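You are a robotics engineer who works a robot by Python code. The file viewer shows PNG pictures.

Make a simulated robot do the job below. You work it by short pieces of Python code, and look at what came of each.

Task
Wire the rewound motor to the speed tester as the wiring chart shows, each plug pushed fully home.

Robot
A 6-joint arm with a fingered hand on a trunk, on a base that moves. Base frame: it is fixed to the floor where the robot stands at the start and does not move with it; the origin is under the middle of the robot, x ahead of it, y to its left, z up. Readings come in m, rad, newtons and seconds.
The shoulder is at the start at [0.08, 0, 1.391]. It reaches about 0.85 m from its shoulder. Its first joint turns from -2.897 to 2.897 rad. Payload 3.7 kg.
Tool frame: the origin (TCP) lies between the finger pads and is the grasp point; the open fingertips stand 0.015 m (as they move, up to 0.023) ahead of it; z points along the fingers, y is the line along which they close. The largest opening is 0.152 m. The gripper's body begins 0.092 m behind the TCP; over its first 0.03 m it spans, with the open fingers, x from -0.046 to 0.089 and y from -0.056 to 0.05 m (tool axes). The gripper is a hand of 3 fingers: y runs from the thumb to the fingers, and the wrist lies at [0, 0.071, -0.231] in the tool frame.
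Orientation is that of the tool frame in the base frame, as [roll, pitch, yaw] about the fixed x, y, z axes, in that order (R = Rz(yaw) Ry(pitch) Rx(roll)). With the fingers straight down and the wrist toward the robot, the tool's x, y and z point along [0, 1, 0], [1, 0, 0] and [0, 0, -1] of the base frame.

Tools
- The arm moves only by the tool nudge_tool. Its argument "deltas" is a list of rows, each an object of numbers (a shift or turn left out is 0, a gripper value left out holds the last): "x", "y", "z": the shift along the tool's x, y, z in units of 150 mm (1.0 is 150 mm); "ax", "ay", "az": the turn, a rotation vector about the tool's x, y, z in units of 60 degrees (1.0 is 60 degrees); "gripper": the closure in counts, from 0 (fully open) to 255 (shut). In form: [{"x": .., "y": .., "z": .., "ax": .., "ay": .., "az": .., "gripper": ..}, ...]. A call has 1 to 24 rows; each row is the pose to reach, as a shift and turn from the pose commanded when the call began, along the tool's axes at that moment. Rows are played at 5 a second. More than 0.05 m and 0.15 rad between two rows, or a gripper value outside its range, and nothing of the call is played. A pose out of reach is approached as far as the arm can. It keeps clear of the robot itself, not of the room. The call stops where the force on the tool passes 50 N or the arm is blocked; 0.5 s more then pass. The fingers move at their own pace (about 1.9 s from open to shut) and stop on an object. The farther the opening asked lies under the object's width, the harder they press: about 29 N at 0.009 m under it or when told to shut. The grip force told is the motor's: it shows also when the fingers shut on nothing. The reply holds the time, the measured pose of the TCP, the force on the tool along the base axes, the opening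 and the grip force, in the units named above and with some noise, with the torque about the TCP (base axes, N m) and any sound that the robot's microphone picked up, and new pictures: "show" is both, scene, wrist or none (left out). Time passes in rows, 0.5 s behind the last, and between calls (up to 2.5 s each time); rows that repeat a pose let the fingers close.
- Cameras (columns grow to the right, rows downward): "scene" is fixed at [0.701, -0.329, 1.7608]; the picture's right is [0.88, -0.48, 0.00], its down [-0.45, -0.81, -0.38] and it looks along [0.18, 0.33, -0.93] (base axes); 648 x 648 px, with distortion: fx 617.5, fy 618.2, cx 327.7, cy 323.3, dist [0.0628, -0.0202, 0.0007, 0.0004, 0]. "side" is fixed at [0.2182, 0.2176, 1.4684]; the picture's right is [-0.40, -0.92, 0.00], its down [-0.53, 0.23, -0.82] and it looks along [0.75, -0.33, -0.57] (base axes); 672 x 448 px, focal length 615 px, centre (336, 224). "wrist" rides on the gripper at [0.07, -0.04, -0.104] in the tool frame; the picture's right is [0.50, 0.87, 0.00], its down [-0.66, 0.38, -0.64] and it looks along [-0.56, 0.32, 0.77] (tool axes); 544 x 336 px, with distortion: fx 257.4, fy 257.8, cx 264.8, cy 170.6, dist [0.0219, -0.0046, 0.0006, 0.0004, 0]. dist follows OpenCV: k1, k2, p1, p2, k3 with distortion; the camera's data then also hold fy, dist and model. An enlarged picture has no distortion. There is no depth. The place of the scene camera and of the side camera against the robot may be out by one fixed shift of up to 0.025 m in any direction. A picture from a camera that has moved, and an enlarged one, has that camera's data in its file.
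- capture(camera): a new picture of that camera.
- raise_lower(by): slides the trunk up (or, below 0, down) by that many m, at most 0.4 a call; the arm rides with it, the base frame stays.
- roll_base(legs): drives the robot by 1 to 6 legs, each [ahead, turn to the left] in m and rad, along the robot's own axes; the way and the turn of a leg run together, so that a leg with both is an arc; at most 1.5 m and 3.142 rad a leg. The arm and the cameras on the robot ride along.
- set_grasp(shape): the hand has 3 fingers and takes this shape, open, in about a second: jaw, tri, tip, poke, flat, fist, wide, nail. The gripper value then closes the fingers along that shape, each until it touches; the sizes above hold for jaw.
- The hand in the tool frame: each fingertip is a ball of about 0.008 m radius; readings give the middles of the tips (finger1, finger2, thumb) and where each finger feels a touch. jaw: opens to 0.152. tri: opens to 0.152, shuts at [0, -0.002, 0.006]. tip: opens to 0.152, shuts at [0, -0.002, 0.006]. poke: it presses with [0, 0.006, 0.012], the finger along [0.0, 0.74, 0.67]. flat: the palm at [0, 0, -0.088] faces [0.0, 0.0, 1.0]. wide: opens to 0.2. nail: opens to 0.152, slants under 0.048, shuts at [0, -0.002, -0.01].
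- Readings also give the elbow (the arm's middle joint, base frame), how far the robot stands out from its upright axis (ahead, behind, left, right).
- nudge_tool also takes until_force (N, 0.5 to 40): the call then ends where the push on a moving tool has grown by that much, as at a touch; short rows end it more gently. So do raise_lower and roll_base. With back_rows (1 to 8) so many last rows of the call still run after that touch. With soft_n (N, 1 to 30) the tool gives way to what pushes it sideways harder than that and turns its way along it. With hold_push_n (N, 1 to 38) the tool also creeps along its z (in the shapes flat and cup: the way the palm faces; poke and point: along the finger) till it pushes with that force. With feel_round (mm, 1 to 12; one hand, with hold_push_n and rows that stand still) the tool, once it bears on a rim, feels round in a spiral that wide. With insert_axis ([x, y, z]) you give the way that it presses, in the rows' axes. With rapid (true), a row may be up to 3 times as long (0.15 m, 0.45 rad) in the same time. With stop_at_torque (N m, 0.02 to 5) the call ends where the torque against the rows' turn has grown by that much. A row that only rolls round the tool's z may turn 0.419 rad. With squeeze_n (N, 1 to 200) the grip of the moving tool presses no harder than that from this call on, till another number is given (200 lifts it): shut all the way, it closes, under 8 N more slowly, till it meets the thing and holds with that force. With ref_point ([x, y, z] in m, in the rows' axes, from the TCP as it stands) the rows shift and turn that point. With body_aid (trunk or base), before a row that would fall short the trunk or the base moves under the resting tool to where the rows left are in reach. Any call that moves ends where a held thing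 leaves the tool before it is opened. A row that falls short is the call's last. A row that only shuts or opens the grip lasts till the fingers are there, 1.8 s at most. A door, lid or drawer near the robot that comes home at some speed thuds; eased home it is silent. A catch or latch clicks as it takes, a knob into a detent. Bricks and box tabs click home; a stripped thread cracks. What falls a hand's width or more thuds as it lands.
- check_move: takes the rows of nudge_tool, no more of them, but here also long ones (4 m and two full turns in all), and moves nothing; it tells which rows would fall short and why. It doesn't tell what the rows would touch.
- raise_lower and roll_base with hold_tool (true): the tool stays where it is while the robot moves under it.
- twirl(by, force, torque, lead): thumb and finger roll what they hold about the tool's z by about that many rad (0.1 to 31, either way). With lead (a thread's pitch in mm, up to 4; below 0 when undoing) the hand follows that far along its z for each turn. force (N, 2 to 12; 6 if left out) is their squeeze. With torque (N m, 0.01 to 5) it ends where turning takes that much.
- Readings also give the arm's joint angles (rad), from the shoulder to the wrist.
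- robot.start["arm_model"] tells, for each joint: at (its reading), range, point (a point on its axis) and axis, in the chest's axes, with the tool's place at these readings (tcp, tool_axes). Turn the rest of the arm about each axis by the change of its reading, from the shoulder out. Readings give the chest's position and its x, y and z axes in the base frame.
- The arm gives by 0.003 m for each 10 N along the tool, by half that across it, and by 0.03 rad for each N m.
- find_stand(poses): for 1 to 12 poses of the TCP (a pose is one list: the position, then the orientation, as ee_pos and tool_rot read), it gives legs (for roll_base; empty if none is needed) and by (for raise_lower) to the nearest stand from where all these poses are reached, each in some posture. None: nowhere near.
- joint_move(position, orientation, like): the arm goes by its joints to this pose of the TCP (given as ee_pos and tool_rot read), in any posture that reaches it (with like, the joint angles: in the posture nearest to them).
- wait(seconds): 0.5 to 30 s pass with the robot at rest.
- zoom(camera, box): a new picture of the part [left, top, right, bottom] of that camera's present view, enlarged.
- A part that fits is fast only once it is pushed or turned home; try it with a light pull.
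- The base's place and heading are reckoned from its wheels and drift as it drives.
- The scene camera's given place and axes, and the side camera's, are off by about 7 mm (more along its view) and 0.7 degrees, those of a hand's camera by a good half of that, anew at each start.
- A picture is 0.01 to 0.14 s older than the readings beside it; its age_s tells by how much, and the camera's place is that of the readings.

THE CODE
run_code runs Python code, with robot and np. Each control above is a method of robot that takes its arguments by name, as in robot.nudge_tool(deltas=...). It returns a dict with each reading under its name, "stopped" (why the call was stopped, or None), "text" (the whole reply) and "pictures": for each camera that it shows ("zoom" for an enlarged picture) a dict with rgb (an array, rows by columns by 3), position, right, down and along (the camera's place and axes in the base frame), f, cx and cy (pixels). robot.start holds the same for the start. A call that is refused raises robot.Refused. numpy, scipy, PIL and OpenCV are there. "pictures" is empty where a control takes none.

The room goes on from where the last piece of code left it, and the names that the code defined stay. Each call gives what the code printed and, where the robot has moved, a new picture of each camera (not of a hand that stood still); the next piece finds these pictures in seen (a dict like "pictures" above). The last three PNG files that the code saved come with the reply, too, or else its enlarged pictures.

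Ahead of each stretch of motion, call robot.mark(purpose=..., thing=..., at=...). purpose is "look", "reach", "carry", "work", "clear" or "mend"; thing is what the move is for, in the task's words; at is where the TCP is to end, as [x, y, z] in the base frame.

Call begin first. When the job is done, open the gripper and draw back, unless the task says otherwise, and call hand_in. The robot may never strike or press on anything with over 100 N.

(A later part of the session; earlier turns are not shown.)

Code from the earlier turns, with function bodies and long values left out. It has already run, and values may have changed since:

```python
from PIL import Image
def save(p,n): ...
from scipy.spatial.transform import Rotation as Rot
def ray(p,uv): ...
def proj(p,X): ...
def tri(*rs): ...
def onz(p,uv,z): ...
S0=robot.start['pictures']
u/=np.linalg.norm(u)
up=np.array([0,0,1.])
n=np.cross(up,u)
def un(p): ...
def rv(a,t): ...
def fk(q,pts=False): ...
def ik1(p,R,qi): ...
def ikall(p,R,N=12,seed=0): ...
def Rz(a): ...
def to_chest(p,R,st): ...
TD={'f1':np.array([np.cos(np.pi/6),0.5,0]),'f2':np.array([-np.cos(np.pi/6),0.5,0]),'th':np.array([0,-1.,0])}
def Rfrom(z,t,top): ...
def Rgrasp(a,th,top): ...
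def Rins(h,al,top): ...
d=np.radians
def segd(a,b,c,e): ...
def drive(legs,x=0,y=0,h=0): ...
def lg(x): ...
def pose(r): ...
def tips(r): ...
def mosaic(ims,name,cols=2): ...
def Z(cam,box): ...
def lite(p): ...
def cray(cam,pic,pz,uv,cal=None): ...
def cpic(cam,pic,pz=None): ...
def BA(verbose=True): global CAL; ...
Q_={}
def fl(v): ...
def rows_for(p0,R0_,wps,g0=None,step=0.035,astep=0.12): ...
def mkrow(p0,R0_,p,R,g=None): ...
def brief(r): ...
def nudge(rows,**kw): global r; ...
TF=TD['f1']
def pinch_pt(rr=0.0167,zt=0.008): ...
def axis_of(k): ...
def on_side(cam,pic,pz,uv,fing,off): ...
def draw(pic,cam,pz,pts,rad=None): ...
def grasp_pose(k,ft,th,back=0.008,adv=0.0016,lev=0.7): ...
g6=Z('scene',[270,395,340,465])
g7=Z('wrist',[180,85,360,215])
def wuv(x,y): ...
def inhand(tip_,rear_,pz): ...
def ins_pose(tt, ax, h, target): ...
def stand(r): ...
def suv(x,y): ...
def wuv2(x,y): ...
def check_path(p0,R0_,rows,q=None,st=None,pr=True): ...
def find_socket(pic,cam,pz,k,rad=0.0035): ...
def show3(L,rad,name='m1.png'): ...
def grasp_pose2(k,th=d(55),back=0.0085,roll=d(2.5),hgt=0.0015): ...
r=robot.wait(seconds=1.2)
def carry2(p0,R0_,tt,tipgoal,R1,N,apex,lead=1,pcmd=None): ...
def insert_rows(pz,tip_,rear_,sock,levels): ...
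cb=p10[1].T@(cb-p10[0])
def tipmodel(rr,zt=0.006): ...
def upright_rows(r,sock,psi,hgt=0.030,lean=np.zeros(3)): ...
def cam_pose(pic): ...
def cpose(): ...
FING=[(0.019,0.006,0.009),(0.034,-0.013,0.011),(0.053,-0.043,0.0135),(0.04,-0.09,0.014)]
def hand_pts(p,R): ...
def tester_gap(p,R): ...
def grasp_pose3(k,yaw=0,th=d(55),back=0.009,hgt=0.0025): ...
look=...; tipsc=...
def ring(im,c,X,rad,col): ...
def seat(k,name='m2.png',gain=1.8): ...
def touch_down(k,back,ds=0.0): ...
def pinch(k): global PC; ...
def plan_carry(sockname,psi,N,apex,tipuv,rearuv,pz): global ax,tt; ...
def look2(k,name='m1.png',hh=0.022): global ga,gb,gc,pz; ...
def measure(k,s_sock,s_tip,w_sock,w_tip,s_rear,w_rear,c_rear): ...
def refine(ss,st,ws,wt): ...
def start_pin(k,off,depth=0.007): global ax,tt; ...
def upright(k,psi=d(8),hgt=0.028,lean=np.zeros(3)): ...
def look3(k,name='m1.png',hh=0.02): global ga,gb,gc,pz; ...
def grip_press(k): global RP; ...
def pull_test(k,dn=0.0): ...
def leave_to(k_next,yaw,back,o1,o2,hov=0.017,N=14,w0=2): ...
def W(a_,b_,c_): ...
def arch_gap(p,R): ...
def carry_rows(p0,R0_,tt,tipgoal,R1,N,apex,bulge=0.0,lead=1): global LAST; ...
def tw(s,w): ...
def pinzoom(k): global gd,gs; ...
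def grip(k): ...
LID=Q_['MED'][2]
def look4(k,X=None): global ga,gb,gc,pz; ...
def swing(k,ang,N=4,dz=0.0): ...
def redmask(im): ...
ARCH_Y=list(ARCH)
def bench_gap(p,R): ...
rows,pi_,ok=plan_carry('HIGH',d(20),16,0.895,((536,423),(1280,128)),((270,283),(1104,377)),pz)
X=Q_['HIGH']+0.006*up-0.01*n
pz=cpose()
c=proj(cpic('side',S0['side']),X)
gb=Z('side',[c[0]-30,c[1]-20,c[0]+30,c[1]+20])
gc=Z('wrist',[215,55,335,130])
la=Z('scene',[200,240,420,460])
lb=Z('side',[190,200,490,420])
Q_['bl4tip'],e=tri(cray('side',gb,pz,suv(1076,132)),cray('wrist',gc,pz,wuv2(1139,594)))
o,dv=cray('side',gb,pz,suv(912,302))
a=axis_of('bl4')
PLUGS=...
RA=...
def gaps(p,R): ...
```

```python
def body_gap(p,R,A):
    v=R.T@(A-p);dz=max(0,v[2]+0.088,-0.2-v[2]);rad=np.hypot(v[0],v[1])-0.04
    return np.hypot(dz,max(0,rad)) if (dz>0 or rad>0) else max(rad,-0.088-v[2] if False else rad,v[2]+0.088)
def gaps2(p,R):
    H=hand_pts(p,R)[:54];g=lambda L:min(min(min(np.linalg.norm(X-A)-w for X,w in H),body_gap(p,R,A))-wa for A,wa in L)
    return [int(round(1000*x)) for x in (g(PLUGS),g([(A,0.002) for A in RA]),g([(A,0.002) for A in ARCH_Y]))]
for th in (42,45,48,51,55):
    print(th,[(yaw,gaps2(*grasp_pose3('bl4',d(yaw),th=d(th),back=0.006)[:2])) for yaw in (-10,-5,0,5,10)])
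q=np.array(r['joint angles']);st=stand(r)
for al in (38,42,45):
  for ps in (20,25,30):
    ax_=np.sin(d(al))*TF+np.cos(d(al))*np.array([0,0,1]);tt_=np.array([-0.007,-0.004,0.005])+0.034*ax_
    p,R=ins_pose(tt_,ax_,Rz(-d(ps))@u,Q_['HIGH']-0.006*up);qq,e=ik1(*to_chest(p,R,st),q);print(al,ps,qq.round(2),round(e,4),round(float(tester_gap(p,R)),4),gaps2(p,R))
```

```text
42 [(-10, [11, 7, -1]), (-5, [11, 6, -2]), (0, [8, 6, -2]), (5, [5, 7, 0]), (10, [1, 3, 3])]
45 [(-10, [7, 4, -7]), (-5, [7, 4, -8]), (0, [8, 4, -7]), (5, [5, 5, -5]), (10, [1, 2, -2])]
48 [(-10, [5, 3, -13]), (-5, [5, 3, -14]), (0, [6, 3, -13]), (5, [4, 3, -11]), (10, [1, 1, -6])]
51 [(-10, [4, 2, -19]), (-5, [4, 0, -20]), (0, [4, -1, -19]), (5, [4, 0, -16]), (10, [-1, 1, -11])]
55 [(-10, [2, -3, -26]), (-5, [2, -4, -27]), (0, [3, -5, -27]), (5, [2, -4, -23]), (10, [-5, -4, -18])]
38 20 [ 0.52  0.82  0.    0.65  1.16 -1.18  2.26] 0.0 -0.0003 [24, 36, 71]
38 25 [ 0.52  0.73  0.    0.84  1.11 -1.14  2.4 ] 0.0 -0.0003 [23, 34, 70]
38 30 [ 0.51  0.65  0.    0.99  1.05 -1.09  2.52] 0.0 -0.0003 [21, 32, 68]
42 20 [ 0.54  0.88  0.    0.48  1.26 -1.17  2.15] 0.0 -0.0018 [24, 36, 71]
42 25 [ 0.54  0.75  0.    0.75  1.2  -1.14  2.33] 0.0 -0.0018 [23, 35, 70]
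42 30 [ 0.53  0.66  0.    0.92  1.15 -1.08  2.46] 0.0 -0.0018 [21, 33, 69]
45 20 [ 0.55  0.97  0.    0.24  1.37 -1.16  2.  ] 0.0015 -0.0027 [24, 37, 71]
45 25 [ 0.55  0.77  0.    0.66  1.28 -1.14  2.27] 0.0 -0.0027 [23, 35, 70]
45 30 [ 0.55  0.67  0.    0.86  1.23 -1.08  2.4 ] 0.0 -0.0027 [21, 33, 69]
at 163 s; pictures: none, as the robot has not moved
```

```python
p0,Rr=cpose();pg,Rg,a=grasp_pose3('bl4',d(1),th=d(48),back=0.006);pe=pg+0.016*up
rvv=Rot.from_matrix(Rr.T@Rg).as_rotvec();N=10;path=[]
for i in range(1,N+1):
    s=i/N;w=min(1,i/(N-1));X=p0+(pe-p0)*np.array([min(1,1.2*s),min(1,1.2*s),s**1.5])
    path.append((X,Rr@Rot.from_rotvec(rvv*w).as_matrix(),220))
rows=[mkrow(p0,Rr,*x) for x in path]
print(np.linalg.norm(rvv)/(N-1),[gaps2(p,R) for p,R,g in path],[round(float(tester_gap(p,R)),3) for p,R,g in path])
mx=check_path(p0,Rr,rows);ck=robot.check_move(deltas=rows)['text'];print(ck)
if mx<0.837 and 'every row is in reach' in ck and min(gaps2(p,R)[0] for p,R,g in path)>4 and np.linalg.norm(rvv)/(N-1)<0.149:
    robot.mark(purpose='mend',thing='blue plug',at=fl(pg))
    nudge(rows);look('bl4')
```

```text
0.13123869921068182 [[37, 42, 76], [35, 39, 73], [32, 35, 69], [28, 31, 64], [23, 26, 56], [19, 21, 45], [15, 17, 30], [12, 15, 15], [9, 14, 1], [8, 14, -2]] [0.038, 0.039, 0.036, 0.033, 0.03, 0.027, 0.023, 0.02, 0.017, 0.014]
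0 [0.6741 0.7282 0.9089] [ 0.37  0.68  0.    1.28  0.61 -1.37  2.52] 0.0 cam [0.7621 0.7871 1.0243]
3 [0.6688 0.7319 0.9039] [ 0.2   0.64  0.    1.38  0.26 -1.38  2.43] 0.0 cam [0.7026 0.8039 1.0388]
6 [0.6636 0.7356 0.8964] [ 0.03  0.59  0.    1.36 -0.1  -1.3   2.33] 0.0 cam [0.6389 0.8158 1.0286]
9 [0.6613 0.7373 0.8871] [-0.07  0.56  0.    1.27 -0.34 -1.19  2.31] 0.0 cam [0.5996 0.8195 1.0052]
max cam n 0.819
every row is in reach
fingertips at the last pose, as now bent (base frame): [[0.994, -0.11, 0.893], [0.978, -0.107, 0.879], [0.995, -0.093, 0.878]]
stopped None | time 164.8 | ee_pos [0.9855, -0.0993, 0.8873] | tool_rot [2.629, -0.705, -0.177] | wrist_force [0.0, 0.2, -0.4] | wrist_torque [-0.03, 0.01, -0.03] | gripper_width 0.0212 | gripper_force 0.2 | fingertips [[0.016, 0.0086, 0.0063], [-0.0161, 0.0088, 0.0057], [0.0006, -0.0182, 0.0066]] | joint angles [-0.075, 0.557, 0.0, 1.272, -0.349, -1.19, 2.307] | joints allow a turn about the tool's z of [0.524, -1.396] | chest position [0.3888, -0.3324, 1.3053] | 
tip 0.0141 -0.0014 0.0391
tip -0.0044 0.0152 0.0188
tip -0.0037 -0.0166 0.0189
at 165 s; pictures: scene, wrist, side, m1.png
```

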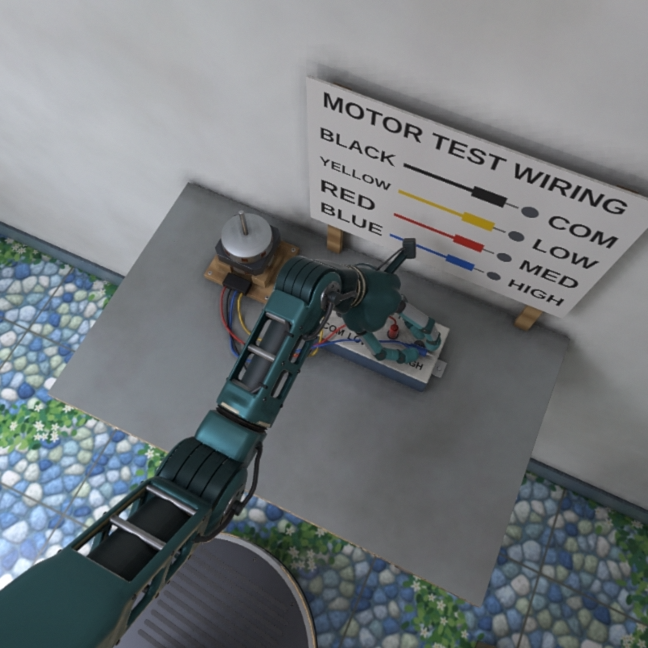

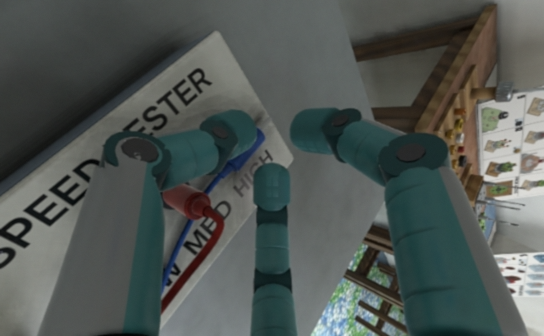

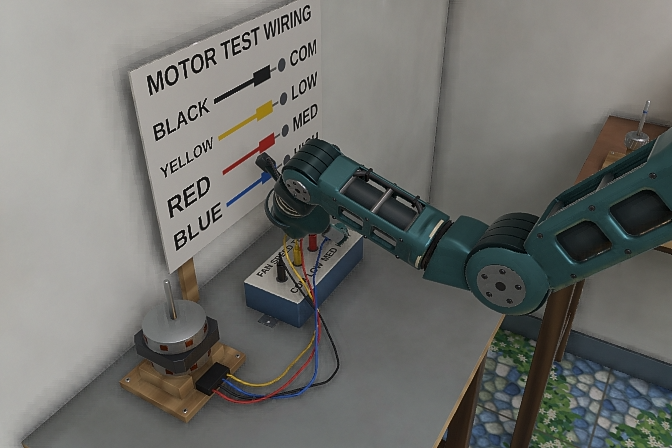

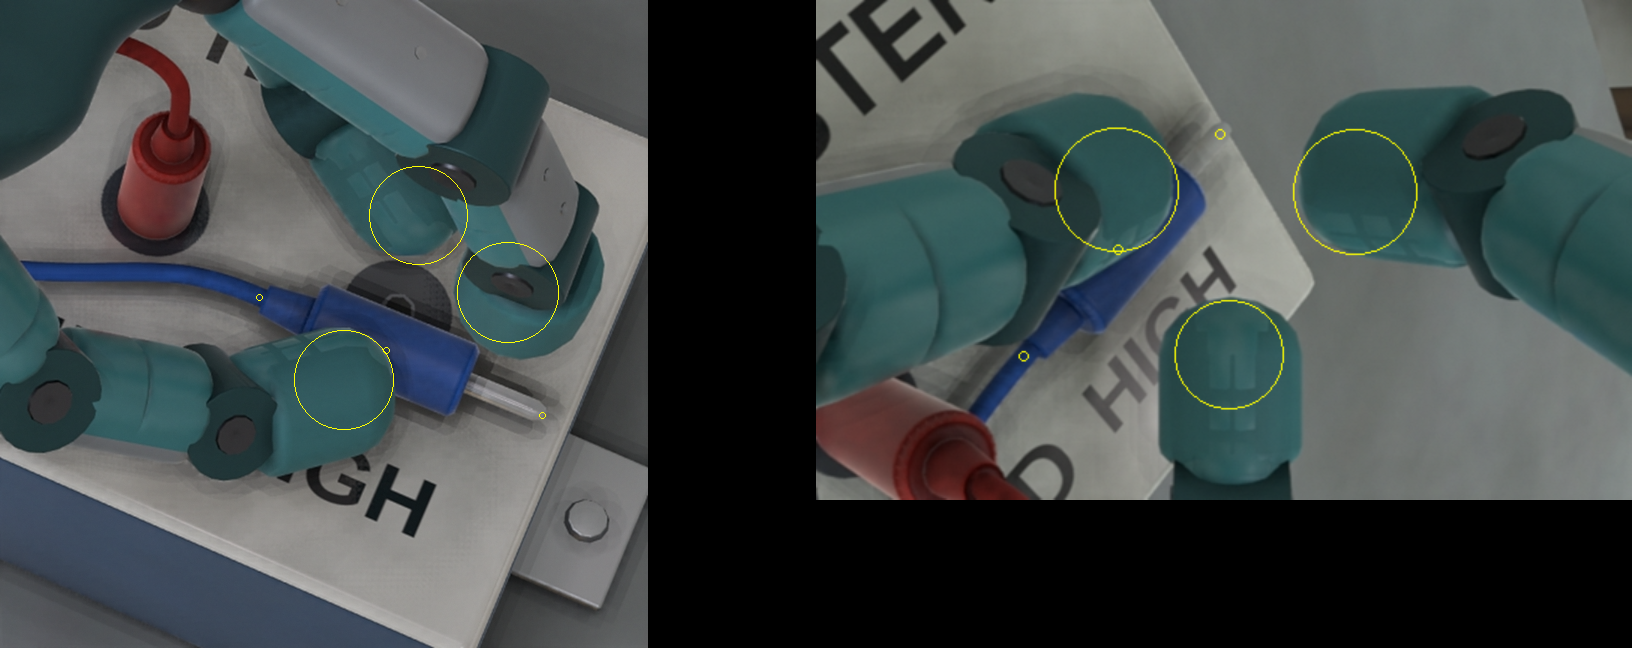

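```python
touch_down('bl4',0.006,0.0)
c=proj(cpic('side',S0['side']),Q_['LOW']+0.04*up);gq=Z('side',[c[0]-60,c[1]-40,c[0]+60,c[1]+40]);mosaic([gq['rgb']],'m2.png')
```

```text
stopped stopped in row 9: the force on the tool changed by as much as was asked; the commanded pose now lies on the row's line, as far along as the tool got | time 167.2 | ee_pos [0.9856, -0.0973, 0.8733] | tool_rot [2.637, -0.71, -0.18] | wrist_force [0.3, 0.1, 2.1] | wrist_torque [0.06, -0.07, -0.03] | gripper_width 0.0212 | gripper_force 0.1 | fingertips [[0.016, 0.0086, 0.0063], [-0.0161, 0.0088, 0.0057], [0.0006, -0.0179, 0.0064]] | touch [None, None, [-0.005, -0.0187, 0.0154]] | joint angles [-0.082, 0.546, 0.0, 1.23, -0.361, -1.134, 2.335] | joints allow a turn about the tool's z of [0.524, -1.396] | chest position [0.3884, -0.3326, 1.3052] | stopped in row 9 the force on the tool changed by as much as was asked; the commanded pose now lies on the row's line, as far along as the tool got | 
tip 0.0109 -0.0007 0.0235
tip -0.0075 0.0157 0.003
tip -0.007 -0.0157 0.0037
touch -0.0037 -0.0138 -0.0062
at 167 s; pictures: scene, wrist, side, m1.png, m2.png
```

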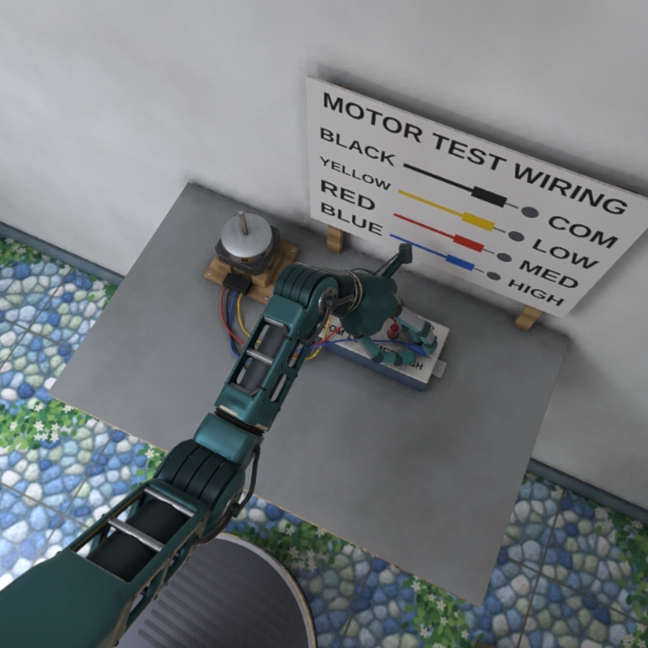

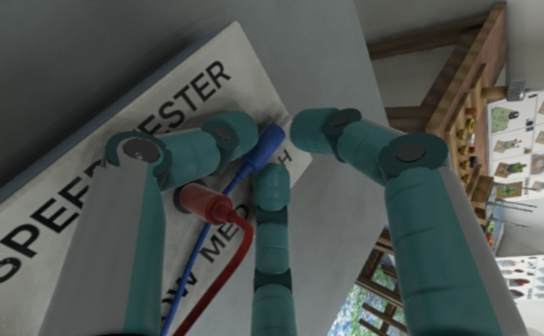

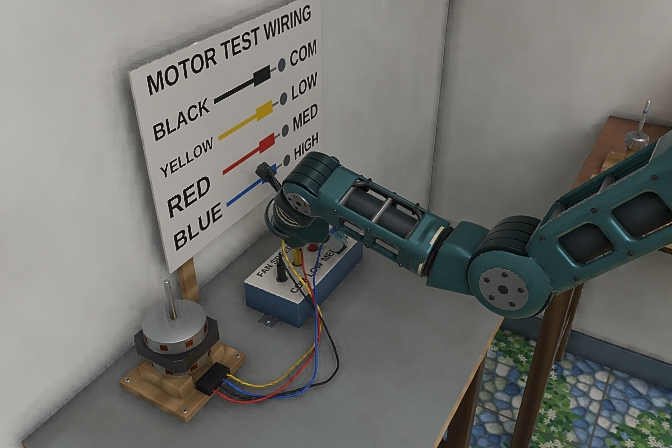

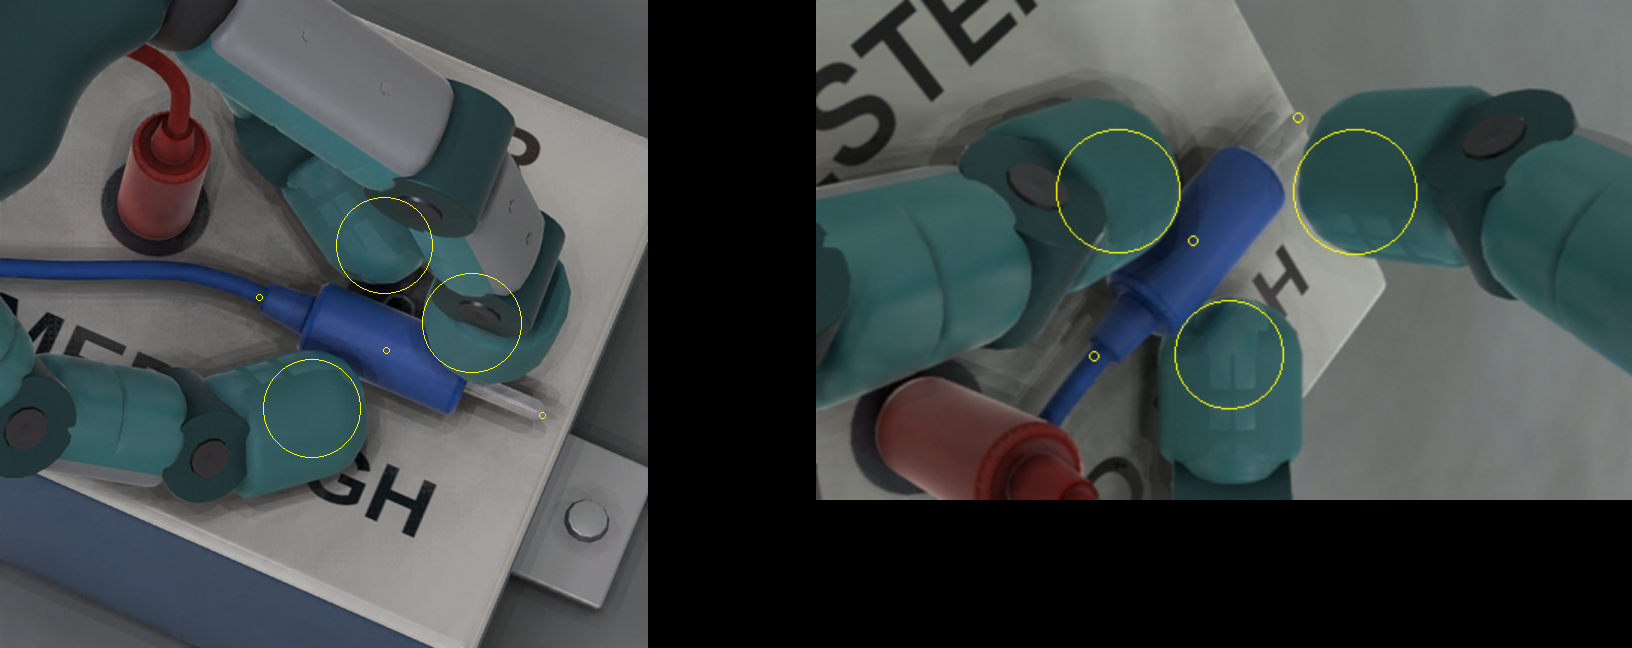

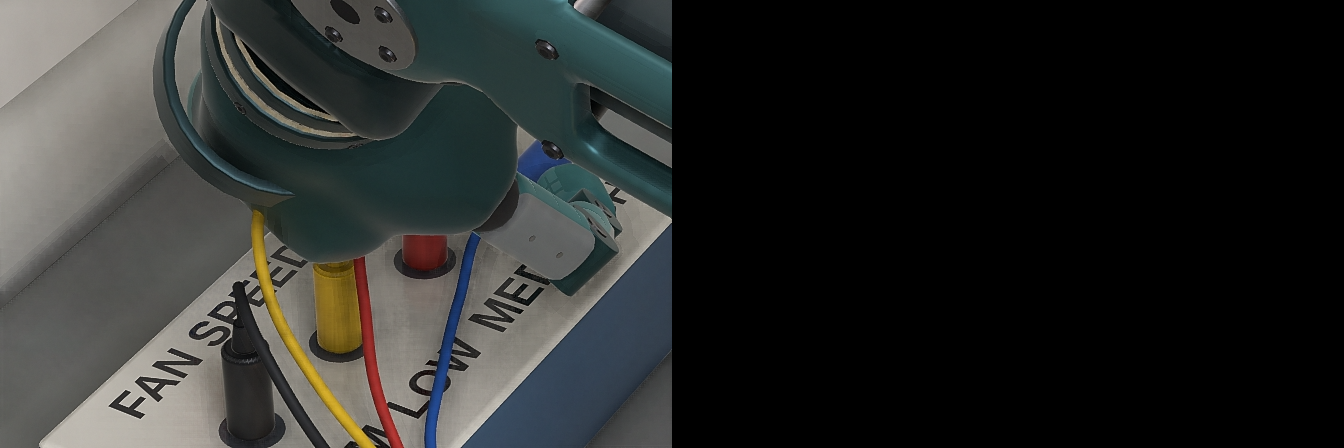

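```python
p0,Rr=cpose();a=axis_of('bl4')
rows=[mkrow(p0,Rr,p0-dz*up+da*a,Rr,g) for dz,da,g in [(0.0015,0.002,220),(0.0035,0.0025,226),(0.0045,0.0025,232),(0.0055,0.0025,237),(0.0055,0.0025,241),(0.0055,0.0025,241)]]
nudge(rows,squeeze_n=7);PC=(p0-0.0055*up+0.0025*a,Rr);look('bl4')
```

```text
stopped None | time 168.9 | ee_pos [0.9864, -0.0983, 0.8705] | tool_rot [2.637, -0.708, -0.177] | wrist_force [0.9, 2.0, 5.4] | mean force [0.46, 1.7, 5.42] | wrist_torque [0.08, 0.0, -0.01] | gripper_width 0.018 | gripper_force 6.6 | fingertips [[0.0054, 0.0038, 0.0023], [-0.0122, 0.0069, 0.0047], [0.0004, -0.0146, 0.0045]] | touch [None, [-0.0085, 0.0011, 0.0053], [-0.0036, -0.0118, 0.0089]] | joint angles [-0.075, 0.552, 0.0, 1.213, -0.356, -1.122, 2.332] | joints allow a turn about the tool's z of [0.524, -1.396] | chest position [0.3869, -0.3321, 1.306] | 
tip 0.0003 -0.0023 0.0162
tip -0.0068 0.0093 0.0043
tip -0.0074 -0.0156 0.0047
touch -0.0063 0.0024 0.0042
touch -0.0054 -0.0113 0.0002
at 169 s; pictures: scene, wrist, side, m1.png
```

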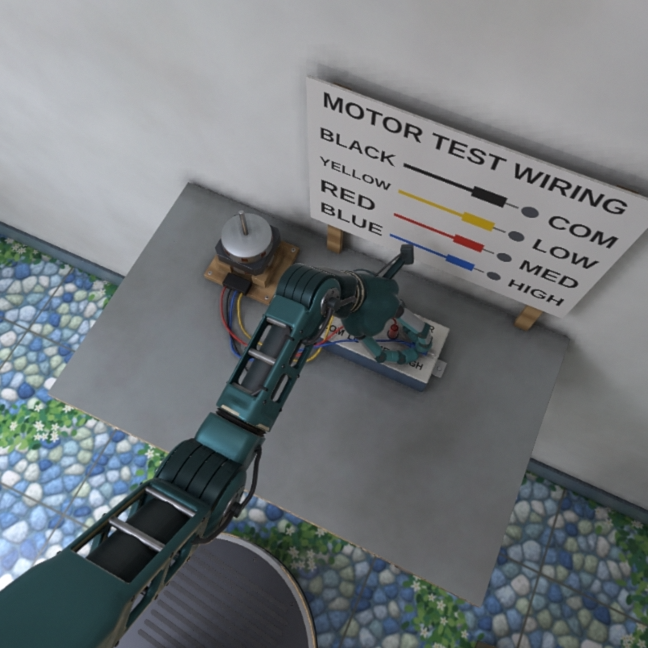

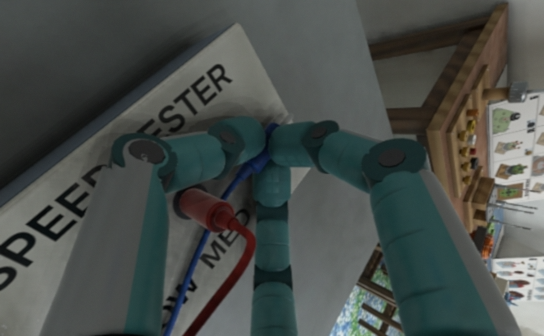

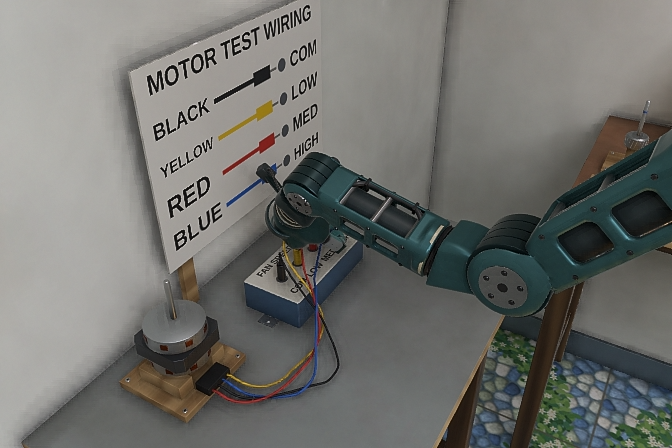

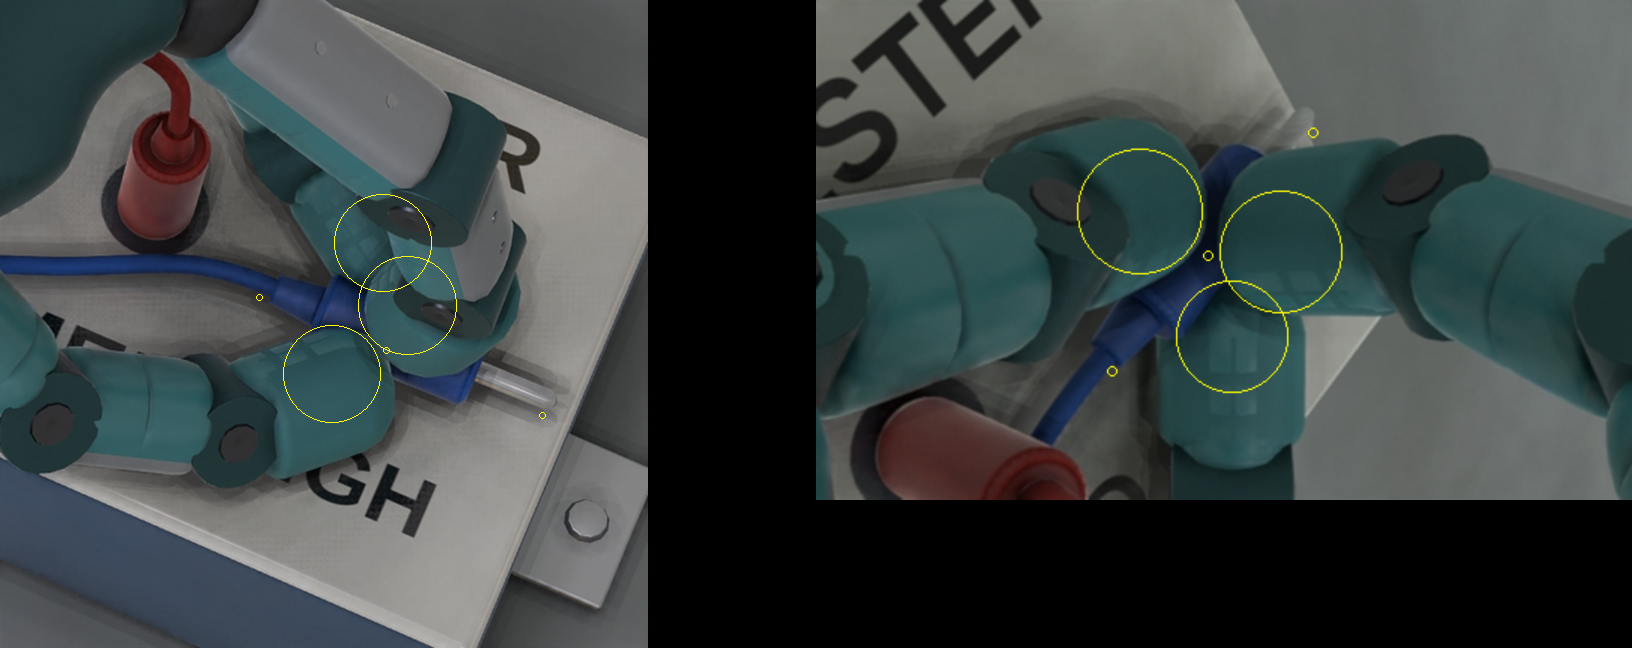

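```python
def pinch_pos(tipuv,rearuv):
    tip_,e1=tri(cray('scene',g6,pz,tipuv[0]),cray('wrist',g7,pz,wuv(*tipuv[1])))
    rear_,e2=tri(cray('scene',g6,pz,rearuv[0]),cray('wrist',g7,pz,wuv(*rearuv[1])))
    print(un(tip_),un(rear_),np.round(e1,4),np.round(e2,4),np.linalg.norm(tip_-rear_))
    tt,ax=inhand(tip_,rear_,pz);F=np.array(r['fingertips']);e=TF-ax*(TF@ax);e/=np.linalg.norm(e);s=np.cross(ax,e)
    rr=pz[1].T@(rear_-pz[0])
    for f in F: print('from tip',round(-(f-tt)@ax,4),'from rear',round((f-rr)@ax,4),'above axis',round((f-tt)@e,4),'side',round((f-tt)@s,4))
pinch_pos(((556,402),(1308,112)),((274,290),(1109,353)))
im=Image.open('m1.png');a_=Z('wrist',[225,100,305,190]);mosaic([a_['rgb']],'m2.png')
```

```text
[0.6939 0.7414 0.8576] [0.6442 0.7391 0.8578] [0.0001 0.0001] [0.0002 0.0002] 0.049767824164771664
tip in tool [0.0113 0.0071 0.0344] axis [0.5715 0.3344 0.7494] alpha 41.46107967833096
from tip 0.0285 from rear 0.0213 above axis 0.0162 side 0.0003
from tip 0.0357 from rear 0.0141 above axis 0.0043 side 0.0117
from tip 0.0358 from rear 0.0139 above axis 0.0047 side -0.0132
at 169 s; pictures: m2.png
```

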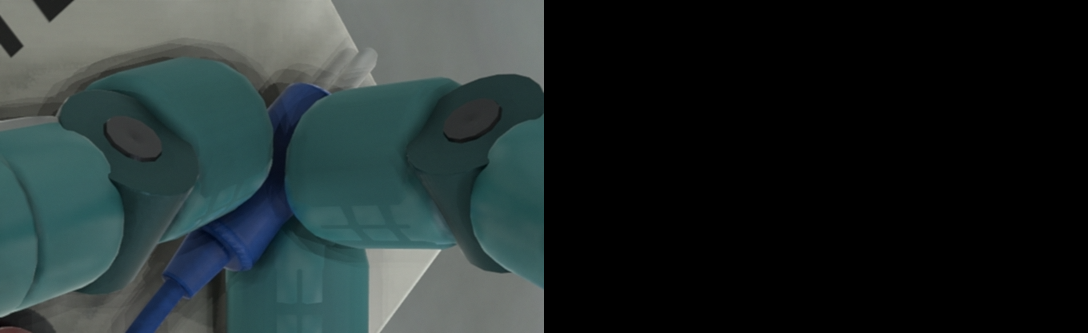

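```python
p0,Rr=PC
robot.mark(purpose='carry',thing='blue plug to HIGH',at=fl(p0+0.014*up))
nudge([mkrow(p0,Rr,p0+dz*up,Rr) for dz in(-0.002,-0.0035,-0.0035,0.0,0.003,0.006,0.010,0.014)],squeeze_n=7); PC=(p0+0.014*up,Rr); look('bl4')
```

```text
stopped None | time 171.0 | ee_pos [0.986, -0.1001, 0.8795] | tool_rot [2.633, -0.701, -0.177] | wrist_force [0.9, 0.6, 0.4] | wrist_torque [0.01, -0.01, -0.01] | gripper_width 0.016 | gripper_force 0.1 | fingertips [[0.0109, 0.0061, 0.0042], [-0.0113, 0.0057, 0.004], [0.0001, -0.013, 0.0049]] | joint angles [-0.073, 0.555, 0.0, 1.25, -0.347, -1.168, 2.313] | joints allow a turn about the tool's z of [0.524, -1.396] | chest position [0.3884, -0.3324, 1.3053] | 
tip 0.0086 -0.0014 0.0289
tip -0.0043 0.0097 0.0145
tip -0.0038 -0.0122 0.0143
at 171 s; pictures: scene, wrist, side, m1.png
```

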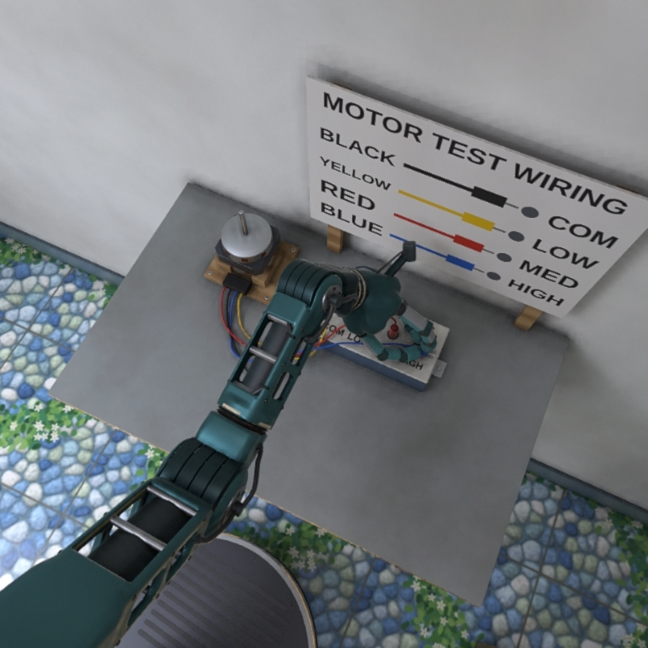

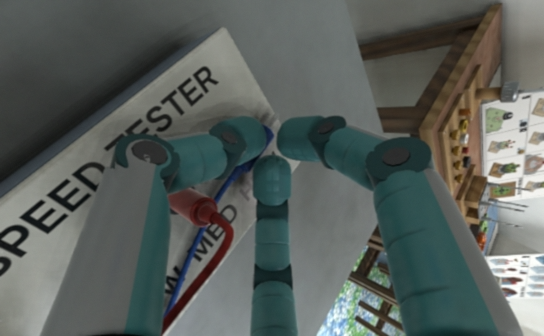

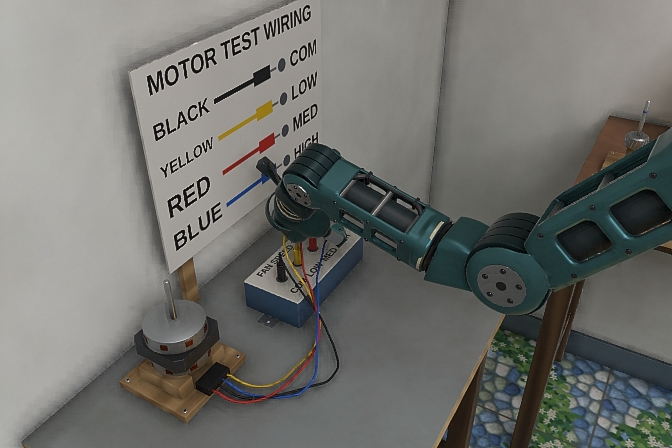

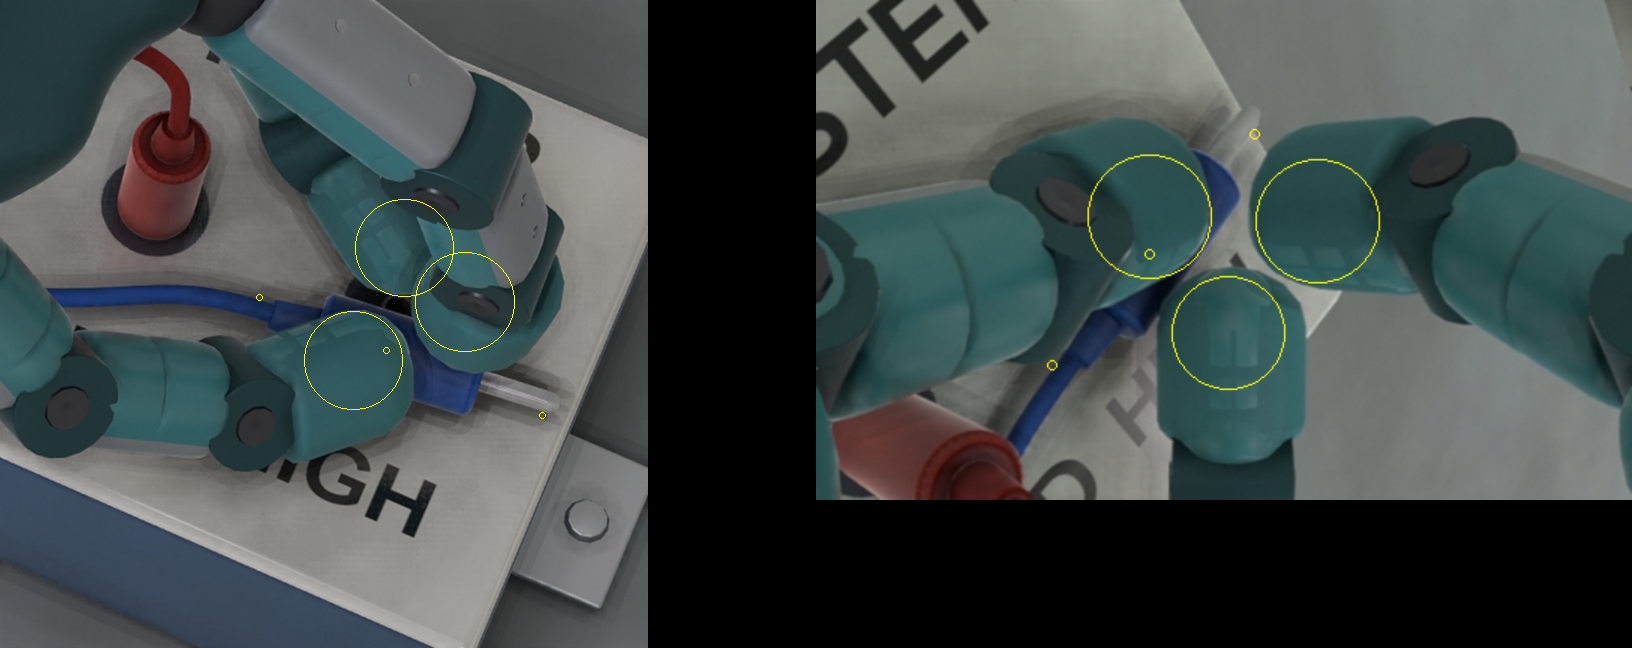

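```python
def onlid(cam,g,uv,h=0.0063):
    o,dv=cray(cam,g,pz,uv);return o+dv*(LID+h-o[2])/dv[2]
t1=onlid('scene',g6,(557,405));r1=onlid('scene',g6,(272,315));t2=onlid('wrist',g7,wuv(1255,110));r2=onlid('wrist',g7,wuv(1072,358))
print(un(t1),un(t2),un(r1),un(r2),np.linalg.norm(t1-r1))
Q_['bl5tip']=(t1+t2)/2;Q_['bl5rear']=(r1+r2)/2;a=axis_of('bl5');Q_['bl5']=(Q_['bl5tip']-0.0275*a+Q_['bl5rear']+0.022*a)/2
print(un(Q_['bl5']),np.degrees(np.arctan2(a@n,a@u)))
for yaw in (-8,-4,0):
    for th in (48,51): print(yaw,th,gaps2(*grasp_pose3('bl5',d(yaw),th=d(th),back=0.004)[:2]))
look('bl5')
```

```text
[0.6944 0.741  0.8577] [0.6951 0.7413 0.8577] [0.6458 0.7349 0.8577] [0.6457 0.7351 0.8577] 0.04893844249056587
[0.6675 0.7377 0.8577] 7.163466136382112
-8 48 [3, 0, -11]
-8 51 [1, -2, -18]
-4 48 [4, 0, -10]
-4 51 [1, -1, -16]
0 48 [5, 0, -8]
0 51 [2, -1, -13]
tip 0.0065 -0.0006 0.0289
tip -0.0074 0.0092 0.0146
tip -0.0048 -0.0126 0.0143
at 171 s; pictures: m1.png
```

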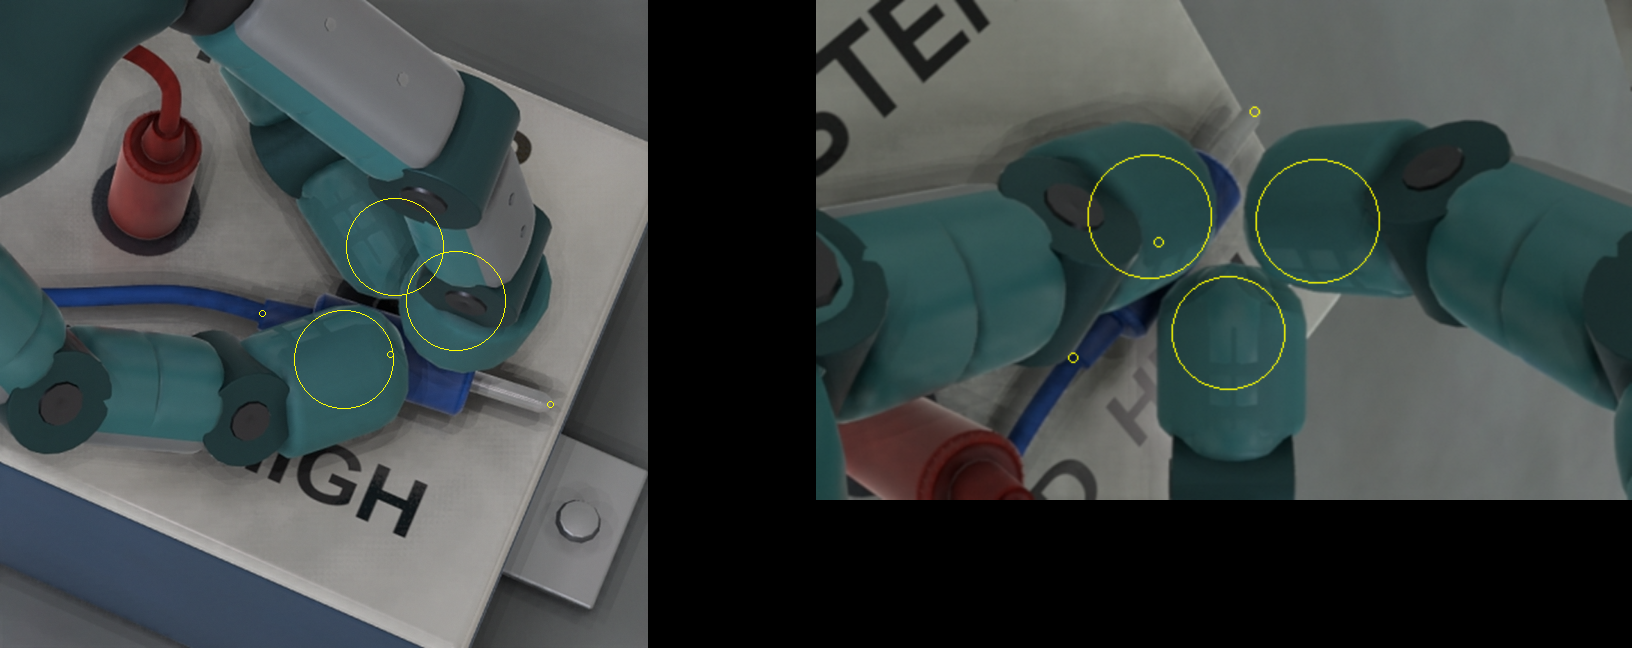

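```python
p0,Rr=cpose();pg,Rg,a=grasp_pose3('bl5',d(-2),th=d(48),back=0.0045)
print(un(pg-p0))
hh=max(0.009,(p0-pg)[2]-0.001)
rows=rows_for(p0,Rr,[(pg+hh*up,Rg,220,2),(pg+0.007*up,Rg,220,1),(pg-0.006*up,Rg,220,6)])
robot.mark(purpose='mend',thing='blue plug',at=fl(pg))
nudge(rows,until_force=6);look('bl5')
```

```text
[ 0.0025 -0.0011 -0.009 ]
stopped stopped in row 9: the force on the tool changed by as much as was asked; the commanded pose now lies on the row's line, as far along as the tool got | time 173.5 | ee_pos [0.9873, -0.1034, 0.8723] | tool_rot [2.641, -0.705, -0.151] | wrist_force [0.1, -0.1, 2.2] | wrist_torque [0.01, -0.03, 0.0] | gripper_width 0.0202 | gripper_force 0.0 | fingertips [[0.0161, 0.0097, 0.0065], [-0.0158, 0.0095, 0.0063], [0.0002, -0.0186, 0.0057]] | touch [None, None, [-0.0051, -0.0189, 0.0152]] | joint angles [-0.061, 0.529, 0.0, 1.267, -0.318, -1.138, 2.276] | joints allow a turn about the tool's z of [0.524, -1.396] | chest position [0.388, -0.3323, 1.3053] | stopped in row 9 the force on the tool changed by as much as was asked; the commanded pose now lies on the row's line, as far along as the tool got | 
tip 0.0144 0.0024 0.024
tip -0.005 0.0172 0.0034
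tip -0.0042 -0.0151 0.004
touch -0.0004 -0.0127 -0.0059
at 174 s; pictures: scene, wrist, side, m1.png
```

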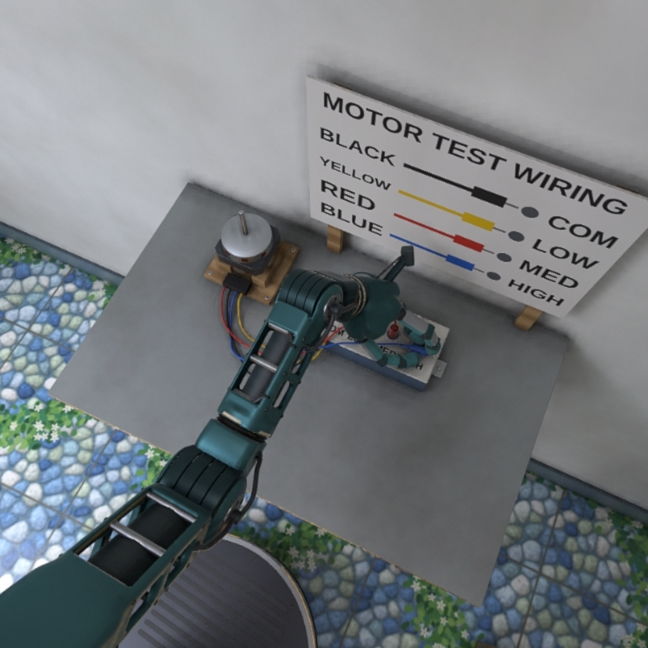

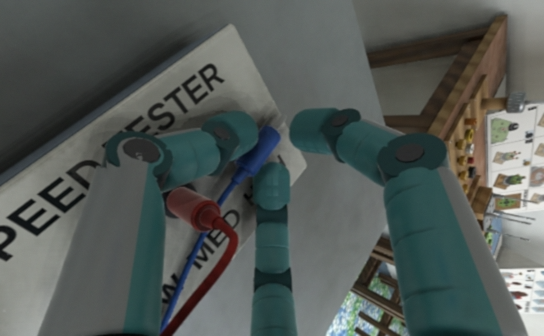

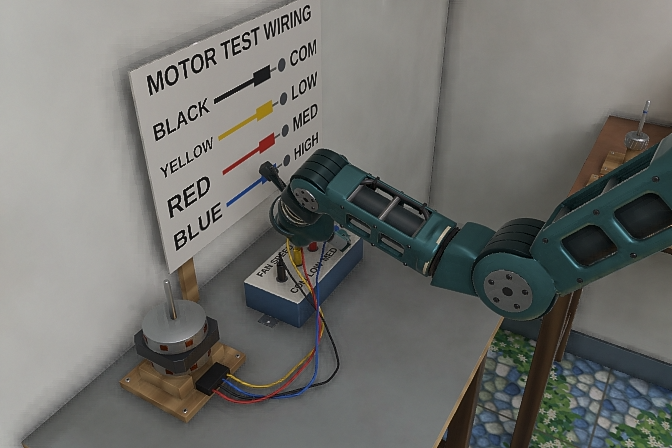

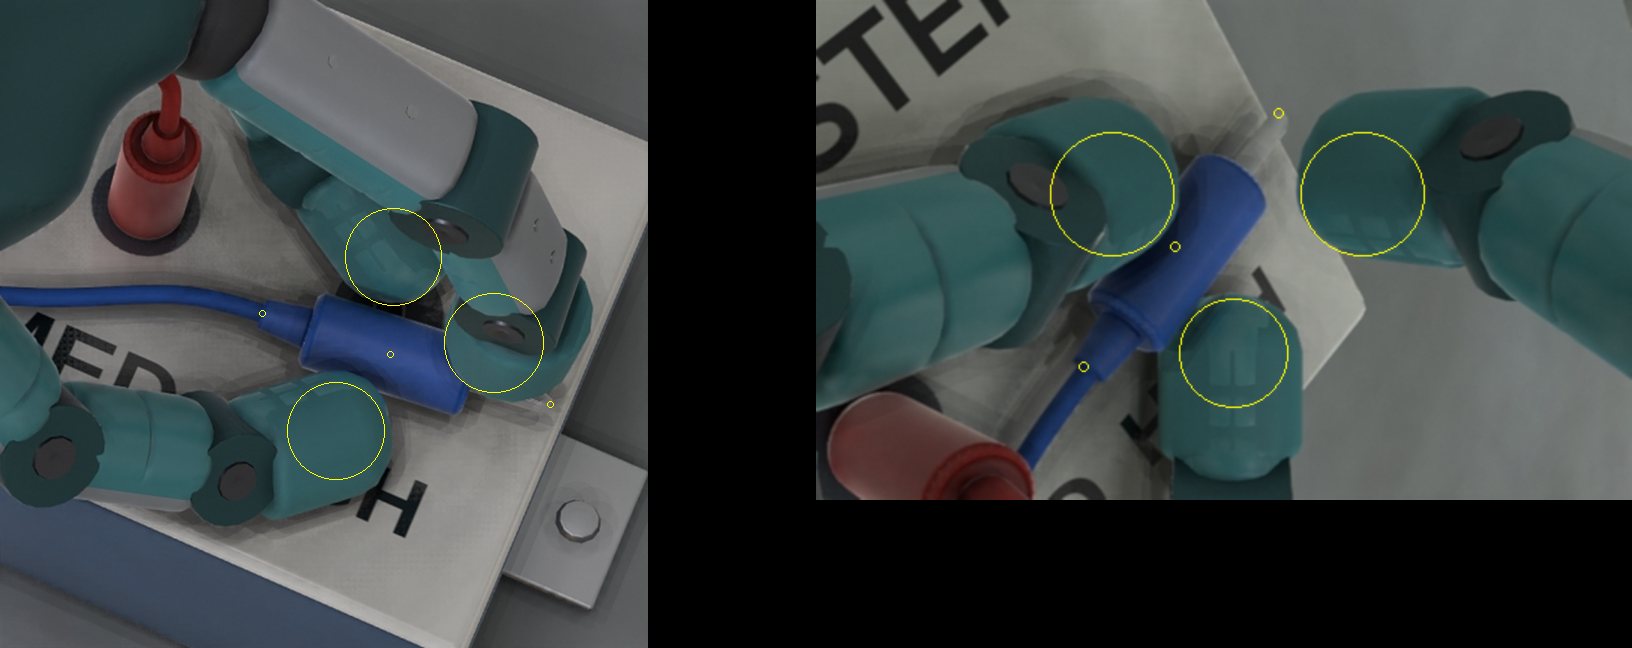

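```python
p0,Rr=cpose();a=axis_of('bl5');T_=tipsc(r,(p0,Rr));mid=(T_[1]+T_[2])/2
Qr=Rot.from_rotvec(d(2.0)*a).as_matrix();R1=Qr@Rr;pb=mid+Qr@(p0-mid)+0.0008*np.cross(up,a)
print('tip heights after roll',[round(float((pb+R1@np.array(t)-Q_['bl5'])[2]),4) for t in r['fingertips']])
assert (R1@np.array(r['fingertips'][1]))[2]<(R1@np.array(r['fingertips'][2]))[2]
rows=[mkrow(p0,Rr,pb-dz*up,R1,g) for dz,g in [(0.003,220),(0.0045,220),(0.0055,226),(0.0065,232),(0.007,238),(0.007,238)]]
nudge(rows,squeeze_n=8);PC=(pb-0.007*up,R1);look('bl5')
```

```text
tip heights after roll [0.024, 0.0029, 0.0045]
stopped None | time 174.9 | ee_pos [0.988, -0.1013, 0.8704] | tool_rot [2.678, -0.726, -0.172] | wrist_force [-0.2, 1.7, 7.4] | wrist_torque [0.05, -0.02, 0.04] | gripper_width 0.0179 | gripper_force 8.2 | fingertips [[0.0059, 0.003, 0.0004], [-0.0106, 0.0073, 0.0039], [0.0, -0.0141, 0.0042]] | touch [None, [-0.0101, 0.0017, 0.0053], [-0.0044, -0.0118, 0.0098]] | joint angles [-0.061, 0.511, 0.0, 1.276, -0.319, -1.094, 2.29] | joints allow a turn about the tool's z of [0.524, -1.571] | chest position [0.3882, -0.3315, 1.3058] | 
tip 0.0002 0.0002 0.0163
tip -0.0058 0.0115 0.0044
tip -0.0056 -0.0124 0.0041
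touch -0.0061 0.0063 0.002
touch -0.0034 -0.0084 -0.0017
at 175 s; pictures: scene, wrist, side, m1.png
```

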